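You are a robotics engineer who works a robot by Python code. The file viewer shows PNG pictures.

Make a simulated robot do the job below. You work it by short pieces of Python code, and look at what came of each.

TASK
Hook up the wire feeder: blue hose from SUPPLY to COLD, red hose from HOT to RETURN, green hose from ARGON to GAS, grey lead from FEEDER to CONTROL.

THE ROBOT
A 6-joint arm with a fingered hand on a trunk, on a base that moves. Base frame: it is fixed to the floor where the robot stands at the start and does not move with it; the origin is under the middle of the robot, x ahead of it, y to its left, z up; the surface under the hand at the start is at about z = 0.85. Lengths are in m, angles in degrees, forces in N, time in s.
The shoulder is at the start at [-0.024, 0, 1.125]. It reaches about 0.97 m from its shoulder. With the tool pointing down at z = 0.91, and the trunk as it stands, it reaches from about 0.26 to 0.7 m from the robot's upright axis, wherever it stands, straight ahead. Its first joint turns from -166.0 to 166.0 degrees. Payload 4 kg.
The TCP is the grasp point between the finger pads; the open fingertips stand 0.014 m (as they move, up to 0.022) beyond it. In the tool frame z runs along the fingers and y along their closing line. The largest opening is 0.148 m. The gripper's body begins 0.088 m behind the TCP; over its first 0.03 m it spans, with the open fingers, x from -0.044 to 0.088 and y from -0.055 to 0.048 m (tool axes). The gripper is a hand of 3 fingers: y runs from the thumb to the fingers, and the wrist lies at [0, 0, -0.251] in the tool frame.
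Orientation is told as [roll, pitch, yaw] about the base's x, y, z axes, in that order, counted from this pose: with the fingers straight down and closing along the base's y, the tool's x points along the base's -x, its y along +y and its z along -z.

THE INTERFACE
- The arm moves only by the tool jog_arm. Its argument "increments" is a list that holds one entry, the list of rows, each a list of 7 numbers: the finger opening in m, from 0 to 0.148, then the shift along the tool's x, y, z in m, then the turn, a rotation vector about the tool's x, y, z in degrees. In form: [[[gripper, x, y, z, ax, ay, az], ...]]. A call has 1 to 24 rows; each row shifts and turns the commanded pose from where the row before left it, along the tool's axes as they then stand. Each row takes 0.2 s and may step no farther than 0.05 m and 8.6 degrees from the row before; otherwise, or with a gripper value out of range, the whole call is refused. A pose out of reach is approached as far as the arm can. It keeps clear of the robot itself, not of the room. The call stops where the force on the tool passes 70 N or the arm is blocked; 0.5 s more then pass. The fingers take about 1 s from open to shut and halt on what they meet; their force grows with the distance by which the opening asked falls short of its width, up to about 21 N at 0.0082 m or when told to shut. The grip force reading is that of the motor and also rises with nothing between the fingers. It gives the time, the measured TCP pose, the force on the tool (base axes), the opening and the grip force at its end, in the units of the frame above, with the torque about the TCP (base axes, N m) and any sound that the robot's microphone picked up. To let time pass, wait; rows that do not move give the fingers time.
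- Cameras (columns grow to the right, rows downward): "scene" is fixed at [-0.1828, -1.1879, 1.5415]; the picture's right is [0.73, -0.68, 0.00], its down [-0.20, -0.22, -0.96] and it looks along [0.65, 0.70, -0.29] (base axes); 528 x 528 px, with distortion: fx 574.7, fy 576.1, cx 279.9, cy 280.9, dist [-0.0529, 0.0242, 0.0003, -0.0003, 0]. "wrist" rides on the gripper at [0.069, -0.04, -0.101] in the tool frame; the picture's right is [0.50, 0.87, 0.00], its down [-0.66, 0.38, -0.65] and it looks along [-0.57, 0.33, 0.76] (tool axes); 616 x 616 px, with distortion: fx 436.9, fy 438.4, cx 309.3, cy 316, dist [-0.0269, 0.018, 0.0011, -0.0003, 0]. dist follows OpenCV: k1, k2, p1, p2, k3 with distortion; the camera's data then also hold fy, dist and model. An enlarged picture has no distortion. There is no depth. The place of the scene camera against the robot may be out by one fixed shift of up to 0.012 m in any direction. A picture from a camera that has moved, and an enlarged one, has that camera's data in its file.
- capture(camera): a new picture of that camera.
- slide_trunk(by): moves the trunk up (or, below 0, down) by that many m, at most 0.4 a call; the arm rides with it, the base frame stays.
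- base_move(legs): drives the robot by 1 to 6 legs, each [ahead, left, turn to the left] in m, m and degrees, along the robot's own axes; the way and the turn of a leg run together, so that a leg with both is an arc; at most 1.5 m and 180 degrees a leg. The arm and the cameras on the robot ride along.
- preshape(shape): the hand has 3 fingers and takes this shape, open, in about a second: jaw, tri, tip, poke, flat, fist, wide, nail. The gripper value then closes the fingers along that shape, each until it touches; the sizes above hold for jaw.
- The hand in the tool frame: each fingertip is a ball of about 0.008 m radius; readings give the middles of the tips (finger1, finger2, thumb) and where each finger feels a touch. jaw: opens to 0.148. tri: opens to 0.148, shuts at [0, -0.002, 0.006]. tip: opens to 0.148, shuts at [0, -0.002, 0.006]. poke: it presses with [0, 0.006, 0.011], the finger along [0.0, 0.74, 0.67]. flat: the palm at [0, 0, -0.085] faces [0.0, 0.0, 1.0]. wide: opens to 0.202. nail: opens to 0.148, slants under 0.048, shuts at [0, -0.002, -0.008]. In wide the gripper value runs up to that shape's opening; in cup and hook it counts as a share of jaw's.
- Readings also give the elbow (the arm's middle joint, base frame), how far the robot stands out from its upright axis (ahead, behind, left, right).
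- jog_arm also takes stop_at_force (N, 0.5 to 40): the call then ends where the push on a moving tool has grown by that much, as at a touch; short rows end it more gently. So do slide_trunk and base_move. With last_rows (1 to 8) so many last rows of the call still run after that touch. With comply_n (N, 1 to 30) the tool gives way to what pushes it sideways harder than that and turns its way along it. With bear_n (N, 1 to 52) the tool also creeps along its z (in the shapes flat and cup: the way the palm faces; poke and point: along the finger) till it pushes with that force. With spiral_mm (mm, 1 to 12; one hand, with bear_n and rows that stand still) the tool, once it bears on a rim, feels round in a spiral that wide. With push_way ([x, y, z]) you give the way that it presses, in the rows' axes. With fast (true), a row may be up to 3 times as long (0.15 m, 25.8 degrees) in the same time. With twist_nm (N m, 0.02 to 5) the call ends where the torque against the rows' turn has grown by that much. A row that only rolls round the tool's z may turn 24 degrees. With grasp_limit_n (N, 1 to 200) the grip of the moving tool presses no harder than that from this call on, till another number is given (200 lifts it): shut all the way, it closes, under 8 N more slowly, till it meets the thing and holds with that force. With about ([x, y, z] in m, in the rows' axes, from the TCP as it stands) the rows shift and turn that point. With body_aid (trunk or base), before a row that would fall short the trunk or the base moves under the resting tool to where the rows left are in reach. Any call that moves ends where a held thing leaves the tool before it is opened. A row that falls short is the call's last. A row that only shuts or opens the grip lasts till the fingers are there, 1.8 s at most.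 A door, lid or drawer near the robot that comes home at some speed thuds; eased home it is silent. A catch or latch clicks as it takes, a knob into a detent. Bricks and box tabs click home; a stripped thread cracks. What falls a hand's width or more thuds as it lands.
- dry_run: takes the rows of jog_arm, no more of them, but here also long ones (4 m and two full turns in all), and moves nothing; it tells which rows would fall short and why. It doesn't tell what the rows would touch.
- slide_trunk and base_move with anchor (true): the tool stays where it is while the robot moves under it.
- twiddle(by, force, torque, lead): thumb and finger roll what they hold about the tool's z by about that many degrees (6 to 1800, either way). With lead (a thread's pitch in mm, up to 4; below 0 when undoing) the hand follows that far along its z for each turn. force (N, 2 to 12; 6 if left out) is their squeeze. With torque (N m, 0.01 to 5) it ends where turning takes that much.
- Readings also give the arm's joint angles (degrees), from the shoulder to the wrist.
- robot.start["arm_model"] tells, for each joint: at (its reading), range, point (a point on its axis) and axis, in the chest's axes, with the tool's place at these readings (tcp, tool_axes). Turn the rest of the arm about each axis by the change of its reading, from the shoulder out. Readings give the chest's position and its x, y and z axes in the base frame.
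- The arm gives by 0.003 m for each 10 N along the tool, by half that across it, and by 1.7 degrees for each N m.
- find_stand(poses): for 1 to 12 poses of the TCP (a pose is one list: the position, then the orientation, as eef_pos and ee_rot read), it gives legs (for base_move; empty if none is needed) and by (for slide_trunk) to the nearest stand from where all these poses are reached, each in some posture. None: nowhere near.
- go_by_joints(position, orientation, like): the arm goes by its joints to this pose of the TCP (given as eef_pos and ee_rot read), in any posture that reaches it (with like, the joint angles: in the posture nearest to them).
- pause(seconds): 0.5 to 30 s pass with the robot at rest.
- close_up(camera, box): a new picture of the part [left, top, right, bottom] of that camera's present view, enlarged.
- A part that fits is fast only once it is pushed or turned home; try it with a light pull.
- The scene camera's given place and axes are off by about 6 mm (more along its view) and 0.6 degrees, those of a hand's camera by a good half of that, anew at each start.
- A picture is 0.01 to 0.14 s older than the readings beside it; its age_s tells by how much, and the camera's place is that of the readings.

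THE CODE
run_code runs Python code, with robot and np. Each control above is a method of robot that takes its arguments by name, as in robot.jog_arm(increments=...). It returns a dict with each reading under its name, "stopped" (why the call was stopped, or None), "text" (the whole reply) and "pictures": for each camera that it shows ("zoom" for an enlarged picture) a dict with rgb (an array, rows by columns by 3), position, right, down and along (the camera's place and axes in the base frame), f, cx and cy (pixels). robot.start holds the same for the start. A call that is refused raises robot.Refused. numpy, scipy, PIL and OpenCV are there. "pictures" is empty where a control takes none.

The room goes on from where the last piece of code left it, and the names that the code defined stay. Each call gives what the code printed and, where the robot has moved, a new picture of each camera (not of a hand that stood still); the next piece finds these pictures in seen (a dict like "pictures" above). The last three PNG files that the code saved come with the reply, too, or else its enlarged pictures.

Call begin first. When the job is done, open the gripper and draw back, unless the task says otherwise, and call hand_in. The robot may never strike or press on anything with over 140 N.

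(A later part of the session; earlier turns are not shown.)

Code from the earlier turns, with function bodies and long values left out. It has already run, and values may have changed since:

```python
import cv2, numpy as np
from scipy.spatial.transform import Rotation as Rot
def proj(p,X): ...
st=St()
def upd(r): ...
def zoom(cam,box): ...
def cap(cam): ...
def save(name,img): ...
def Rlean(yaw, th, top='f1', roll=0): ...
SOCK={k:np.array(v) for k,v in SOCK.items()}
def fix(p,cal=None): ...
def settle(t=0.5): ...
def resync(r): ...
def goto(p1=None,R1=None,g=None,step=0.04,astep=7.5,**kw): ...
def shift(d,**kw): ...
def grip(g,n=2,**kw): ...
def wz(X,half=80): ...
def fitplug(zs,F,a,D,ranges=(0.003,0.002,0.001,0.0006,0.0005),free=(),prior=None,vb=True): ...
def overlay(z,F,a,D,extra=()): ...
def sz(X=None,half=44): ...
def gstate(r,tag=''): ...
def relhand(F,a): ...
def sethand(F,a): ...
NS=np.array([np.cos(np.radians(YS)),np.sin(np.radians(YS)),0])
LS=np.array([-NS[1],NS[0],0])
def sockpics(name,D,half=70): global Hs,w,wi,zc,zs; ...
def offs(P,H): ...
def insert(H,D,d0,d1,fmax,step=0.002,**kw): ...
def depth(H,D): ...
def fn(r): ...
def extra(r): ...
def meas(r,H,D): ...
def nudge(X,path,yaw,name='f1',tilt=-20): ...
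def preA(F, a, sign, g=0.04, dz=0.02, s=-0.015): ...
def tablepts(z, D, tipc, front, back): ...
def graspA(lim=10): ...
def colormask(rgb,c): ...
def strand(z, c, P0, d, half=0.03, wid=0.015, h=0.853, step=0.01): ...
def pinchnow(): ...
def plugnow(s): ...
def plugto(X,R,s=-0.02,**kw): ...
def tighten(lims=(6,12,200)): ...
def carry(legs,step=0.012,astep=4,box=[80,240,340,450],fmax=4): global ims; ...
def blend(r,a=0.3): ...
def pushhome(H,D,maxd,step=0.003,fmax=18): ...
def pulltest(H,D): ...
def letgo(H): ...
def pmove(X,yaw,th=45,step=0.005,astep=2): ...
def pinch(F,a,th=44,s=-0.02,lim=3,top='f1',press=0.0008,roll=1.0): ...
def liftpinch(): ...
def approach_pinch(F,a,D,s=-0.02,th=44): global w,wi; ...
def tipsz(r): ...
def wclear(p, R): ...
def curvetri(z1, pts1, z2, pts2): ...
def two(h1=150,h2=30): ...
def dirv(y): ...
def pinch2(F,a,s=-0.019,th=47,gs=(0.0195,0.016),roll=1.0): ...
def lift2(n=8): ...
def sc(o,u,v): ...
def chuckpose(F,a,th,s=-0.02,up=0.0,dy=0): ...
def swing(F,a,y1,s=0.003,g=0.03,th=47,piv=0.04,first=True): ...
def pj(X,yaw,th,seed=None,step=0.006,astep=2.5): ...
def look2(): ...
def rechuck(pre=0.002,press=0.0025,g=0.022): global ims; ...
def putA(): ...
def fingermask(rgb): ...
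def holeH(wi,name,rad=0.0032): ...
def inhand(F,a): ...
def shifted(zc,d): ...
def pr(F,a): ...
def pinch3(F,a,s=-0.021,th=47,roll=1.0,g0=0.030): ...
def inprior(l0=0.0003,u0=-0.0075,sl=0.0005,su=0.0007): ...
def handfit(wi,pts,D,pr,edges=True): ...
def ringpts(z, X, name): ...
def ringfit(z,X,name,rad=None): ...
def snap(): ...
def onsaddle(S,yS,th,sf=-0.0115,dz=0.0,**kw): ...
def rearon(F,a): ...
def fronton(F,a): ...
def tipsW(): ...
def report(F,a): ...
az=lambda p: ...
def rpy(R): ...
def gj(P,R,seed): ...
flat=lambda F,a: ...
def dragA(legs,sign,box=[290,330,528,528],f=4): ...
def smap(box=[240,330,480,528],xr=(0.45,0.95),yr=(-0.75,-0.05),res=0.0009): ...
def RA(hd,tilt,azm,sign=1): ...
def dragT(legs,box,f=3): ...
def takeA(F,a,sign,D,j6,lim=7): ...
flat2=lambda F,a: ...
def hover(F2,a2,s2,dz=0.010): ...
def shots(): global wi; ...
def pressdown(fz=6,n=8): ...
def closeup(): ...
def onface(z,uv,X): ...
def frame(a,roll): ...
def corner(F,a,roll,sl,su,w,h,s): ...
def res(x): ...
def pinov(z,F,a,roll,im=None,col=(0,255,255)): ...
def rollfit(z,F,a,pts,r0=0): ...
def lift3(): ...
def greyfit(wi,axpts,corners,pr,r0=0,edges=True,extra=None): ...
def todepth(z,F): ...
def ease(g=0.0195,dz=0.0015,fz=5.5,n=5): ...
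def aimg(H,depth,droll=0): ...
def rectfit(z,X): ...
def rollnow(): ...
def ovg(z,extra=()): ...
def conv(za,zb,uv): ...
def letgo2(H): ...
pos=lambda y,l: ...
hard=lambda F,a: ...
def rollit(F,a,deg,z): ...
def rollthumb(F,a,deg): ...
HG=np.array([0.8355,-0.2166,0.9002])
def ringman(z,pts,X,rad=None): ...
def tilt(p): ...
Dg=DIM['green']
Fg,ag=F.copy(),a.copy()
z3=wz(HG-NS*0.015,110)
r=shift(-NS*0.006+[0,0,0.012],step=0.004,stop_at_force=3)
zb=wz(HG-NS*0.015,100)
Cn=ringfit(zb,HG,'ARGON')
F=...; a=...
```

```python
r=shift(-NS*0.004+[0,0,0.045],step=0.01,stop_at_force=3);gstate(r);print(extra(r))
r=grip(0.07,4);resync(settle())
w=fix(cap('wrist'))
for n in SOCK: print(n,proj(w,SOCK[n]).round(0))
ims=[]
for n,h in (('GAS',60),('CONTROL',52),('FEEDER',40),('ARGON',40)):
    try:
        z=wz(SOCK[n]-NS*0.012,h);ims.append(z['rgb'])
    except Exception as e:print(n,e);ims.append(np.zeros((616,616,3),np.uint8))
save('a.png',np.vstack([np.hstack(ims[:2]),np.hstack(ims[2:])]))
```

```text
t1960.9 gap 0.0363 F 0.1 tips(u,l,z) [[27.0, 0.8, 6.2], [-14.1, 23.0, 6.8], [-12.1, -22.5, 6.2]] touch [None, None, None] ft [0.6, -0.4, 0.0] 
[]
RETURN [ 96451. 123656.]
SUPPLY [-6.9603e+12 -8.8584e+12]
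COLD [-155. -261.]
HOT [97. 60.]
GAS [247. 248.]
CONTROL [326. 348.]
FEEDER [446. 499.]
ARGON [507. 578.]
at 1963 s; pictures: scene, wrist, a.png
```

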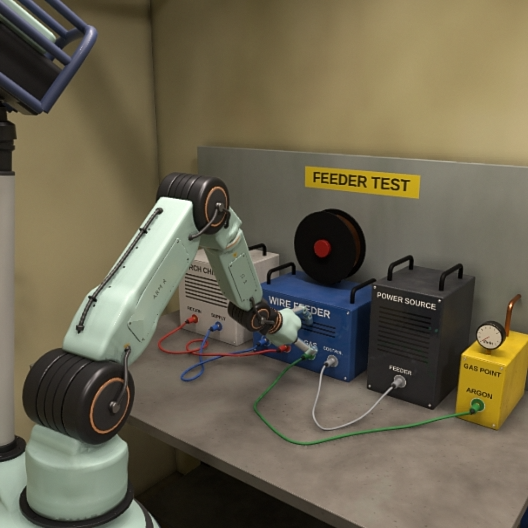

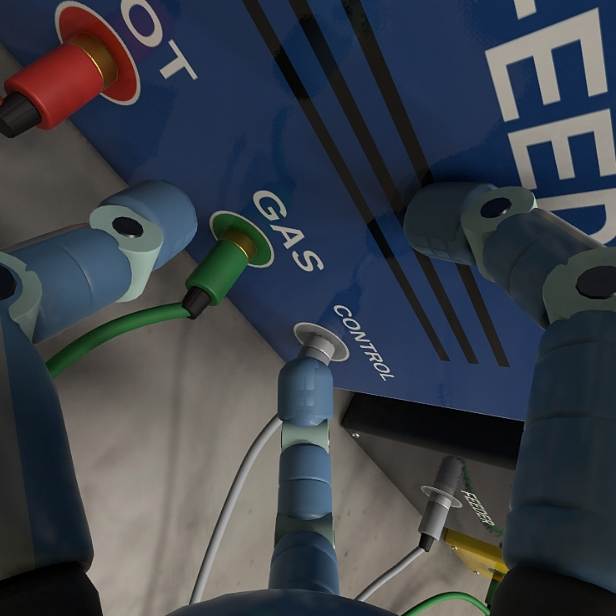

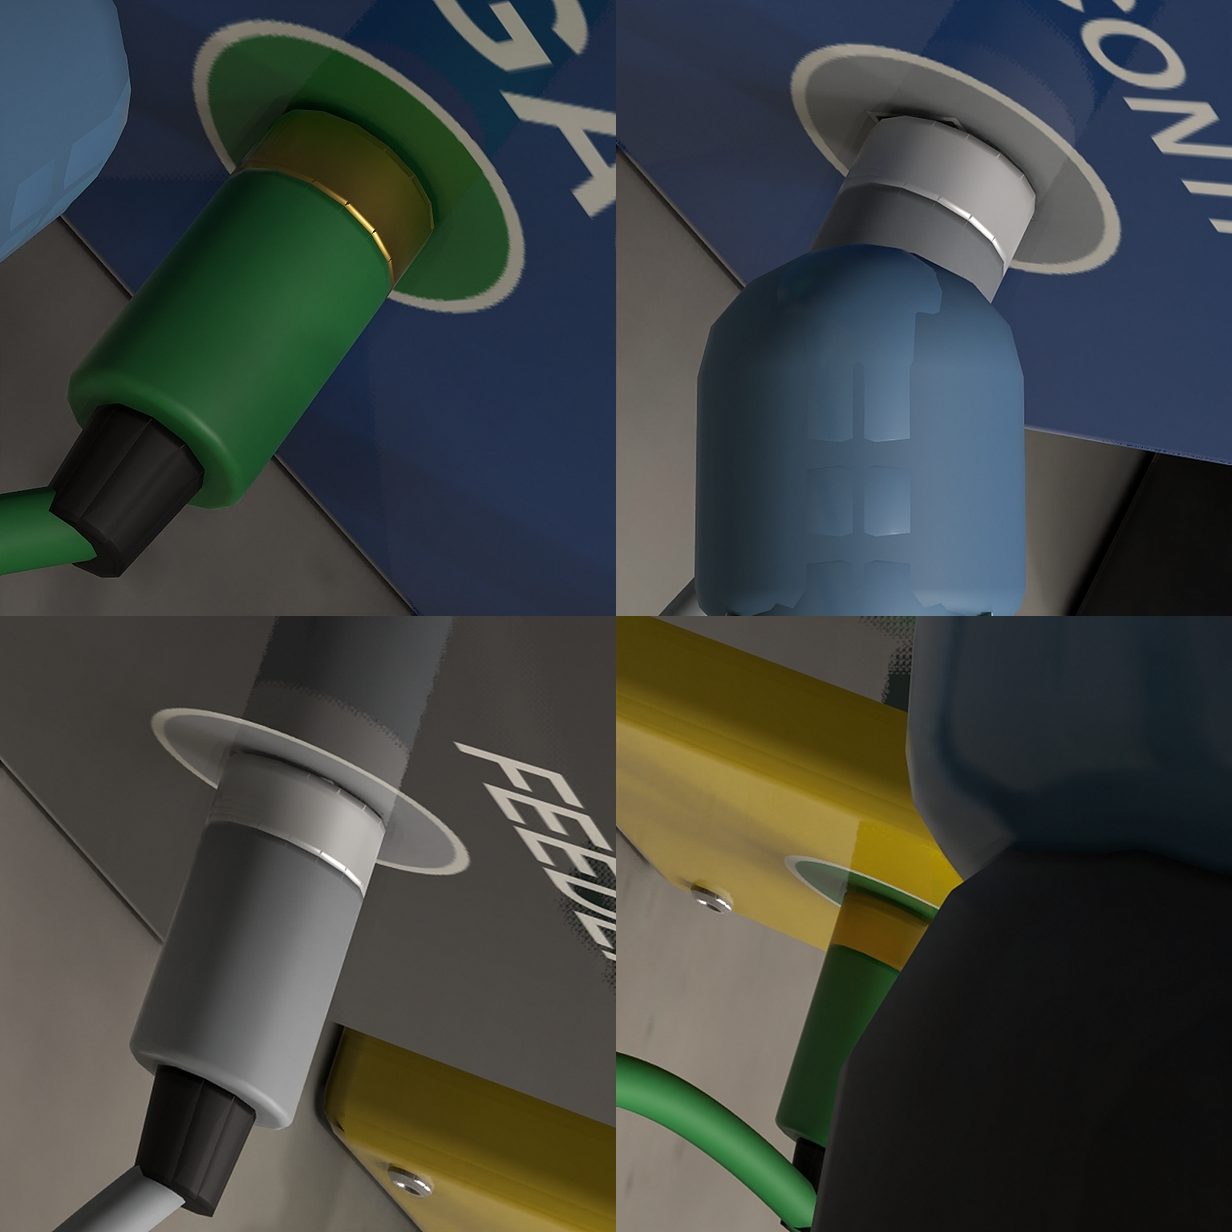

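```python
r=shift(-NS*0.08+[0,0,0.05],step=0.02,stop_at_force=6)
r=goto(st.cp-NS*0.06+[0,0,0.12],Rlean(10.2,50,'f1'),step=0.03,astep=3);gstate(r);print(r['joint angles'],r['eef_pos'])
resync(settle())
ims=[]
for n in ('RETURN','SUPPLY','COLD','HOT','GAS','CONTROL','FEEDER','ARGON'):
    z=sz(SOCK[n]-NS*0.012,24);ims.append(cv2.resize(z['rgb'],(400,400),interpolation=cv2.INTER_AREA))
save('a.png',np.vstack([np.hstack(ims[:4]),np.hstack(ims[4:])]))
save('b.png',zoom('scene',[145,240,325,420])['rgb'])
save('c.png',zoom('scene',[240,230,528,518])['rgb'])
```

```text
t1968.6 gap 0.0697 F 0.0 tips(u,l,z) [[43.0, 0.1, 5.4], [-20.9, 38.0, 5.6], [-22.3, -37.4, 6.2]] touch [None, None, None] ft [0.7, 0.7, 0.3] 
[-26.2, 3.6, 0.0, 120.3, 88.8, -14.6, -21.3] [0.6667, -0.2448, 1.1309]
at 1969 s; pictures: scene, wrist, a.png, b.png, c.png
```

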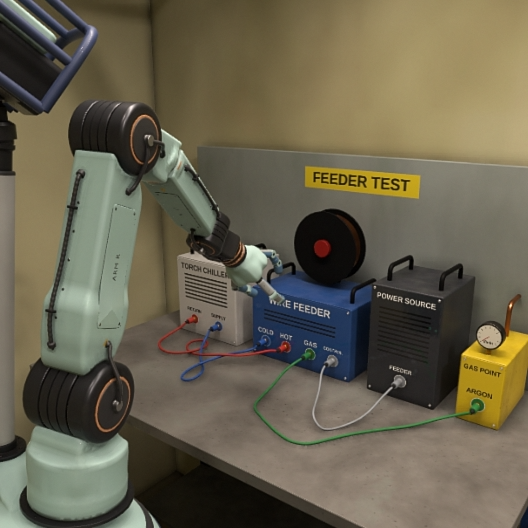

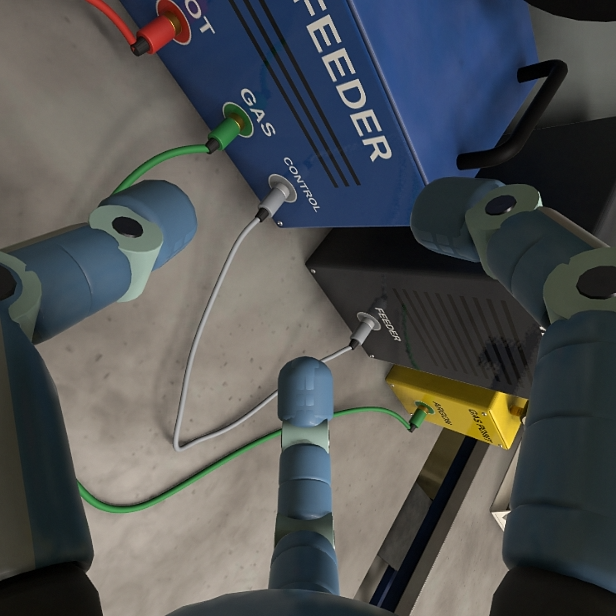

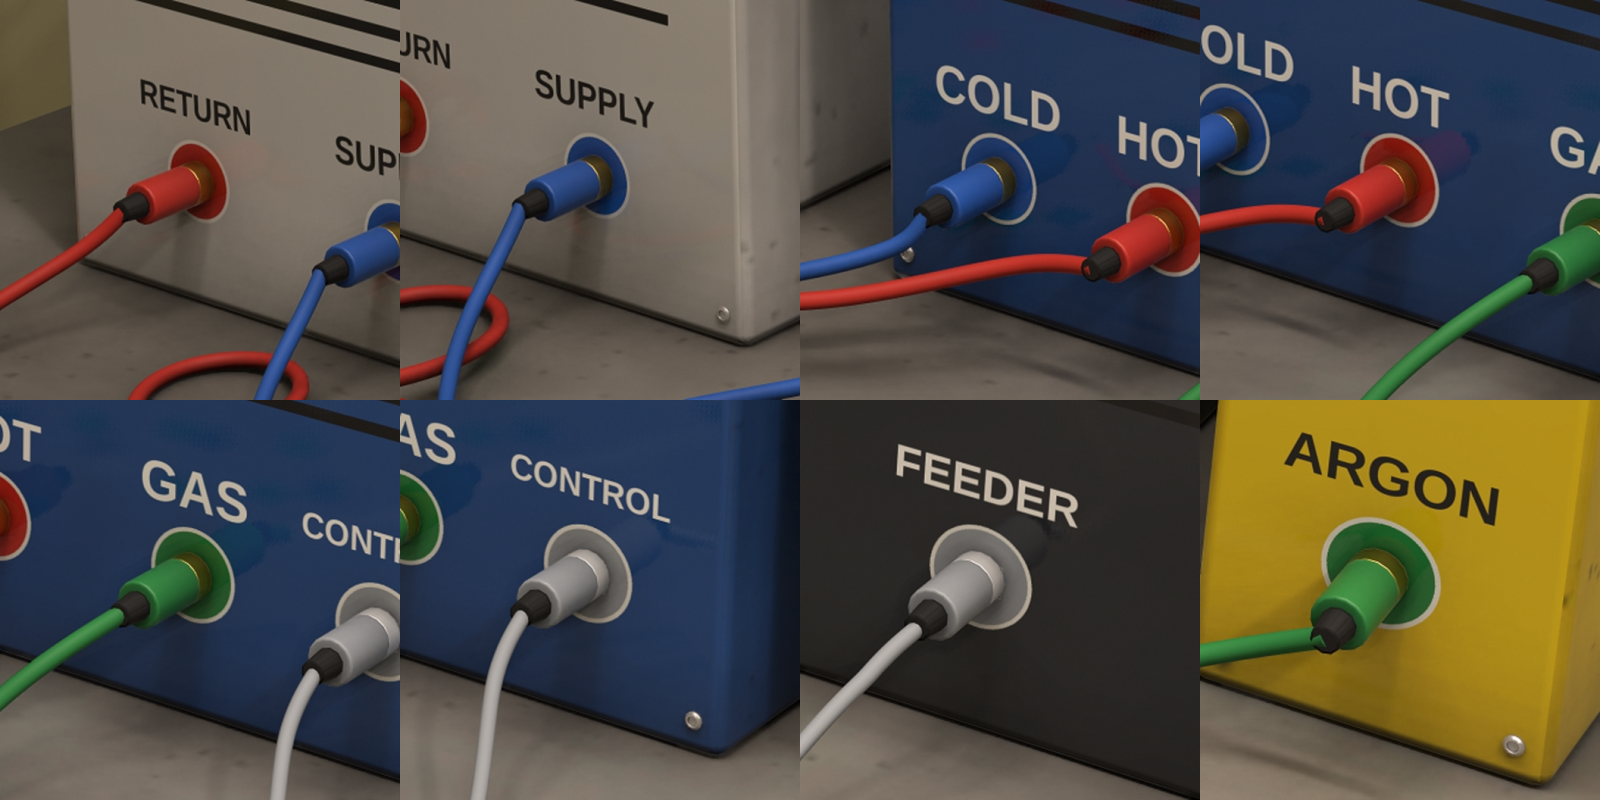

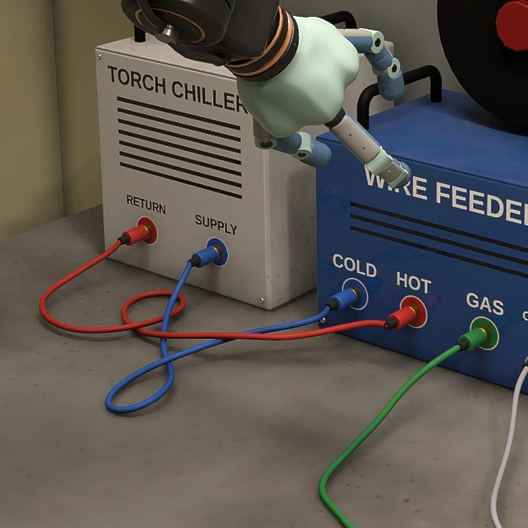

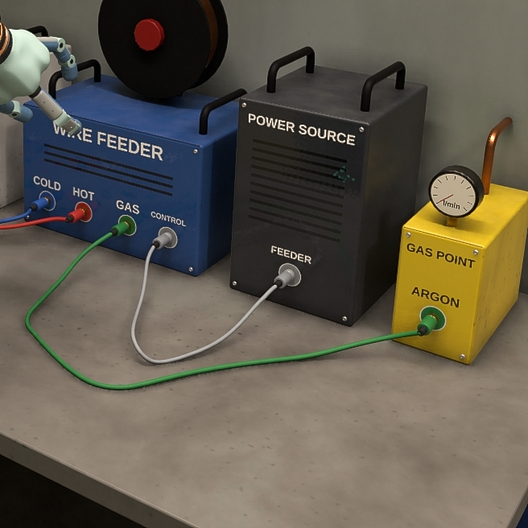

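```python
r=grip(0.12,5);r=upd(robot.pause(seconds=10));print(extra(r),r['ft_force'],r['finger_gap'],r['stops so far'])
now=cap('scene')['rgb'];s0=robot.start['pictures']['scene']['rgb']
cr=lambda im:cv2.resize(im[200:480,140:528],None,fx=2.2,fy=2.2,interpolation=cv2.INTER_CUBIC)
save('a.png',np.vstack([cr(s0),cr(now)]))
ims2=[]
for n in ('RETURN','SUPPLY','COLD','HOT','GAS','CONTROL','FEEDER','ARGON'):
    z=sz(SOCK[n]-NS*0.012,24);ims2.append(cv2.resize(z['rgb'],(400,400),interpolation=cv2.INTER_AREA))
save('b.png',np.vstack([np.hstack(ims2[:4]),np.hstack(ims2[4:])]))
```

```text
[] [-0.2, 0.0, 0.0] 0.119 1
at 1981 s; pictures: scene, wrist, a.png, b.png
```

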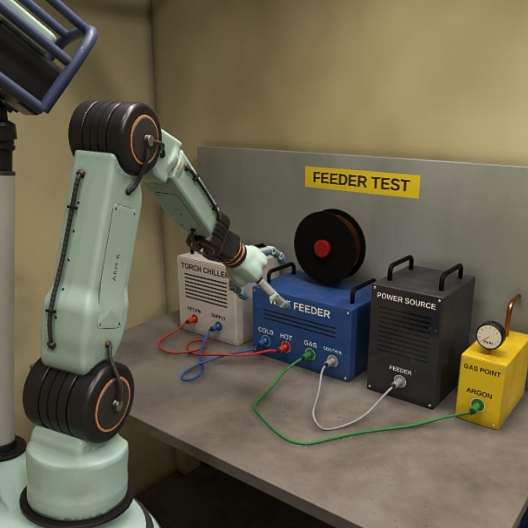

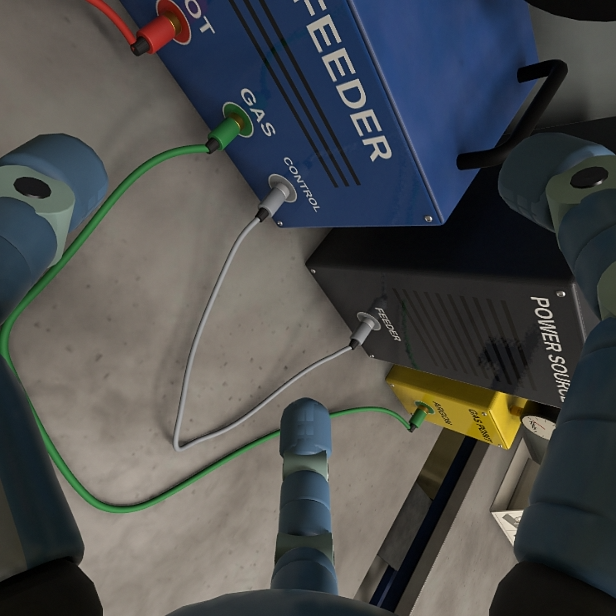

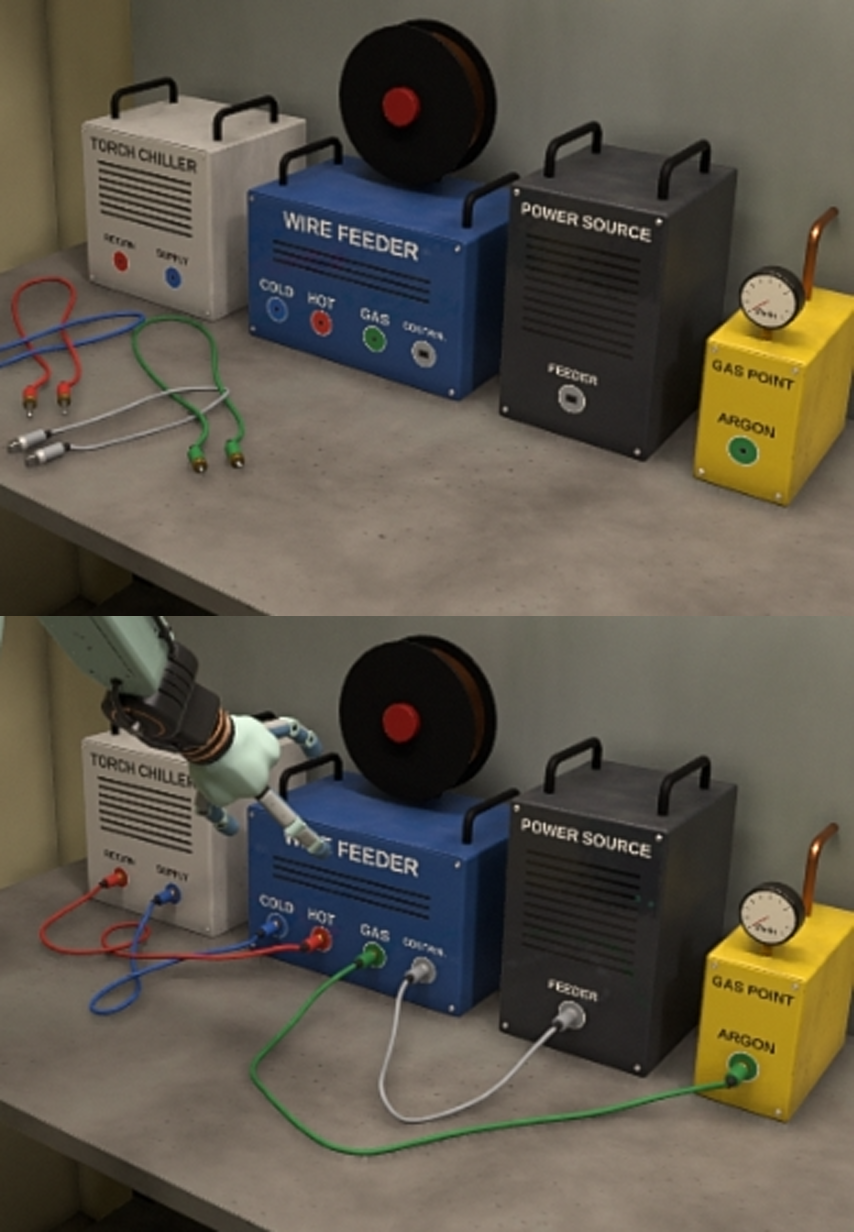

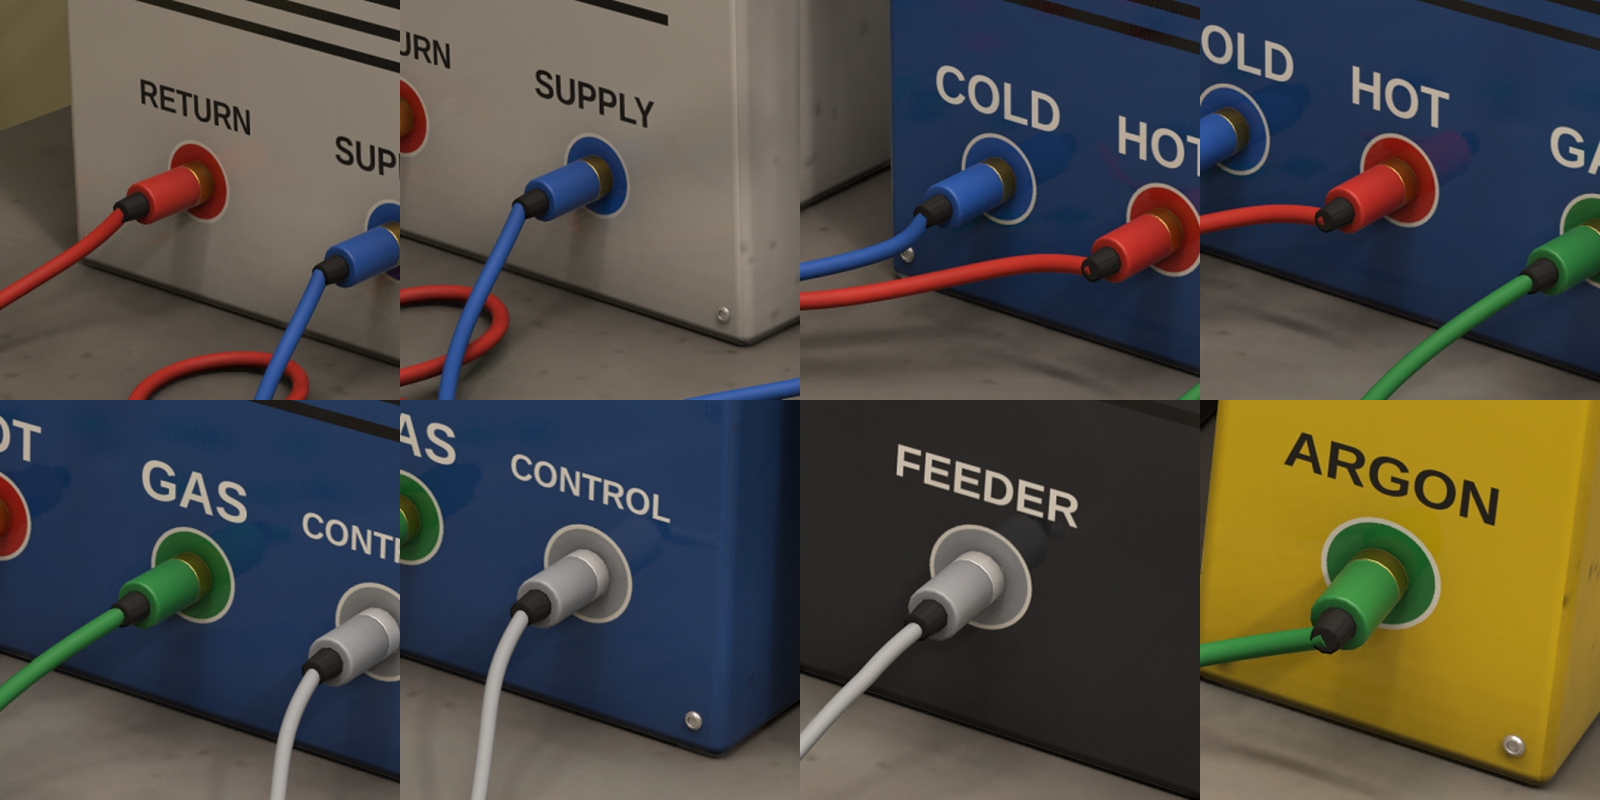

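Request:
hand_in()

```text
Handed in.
```

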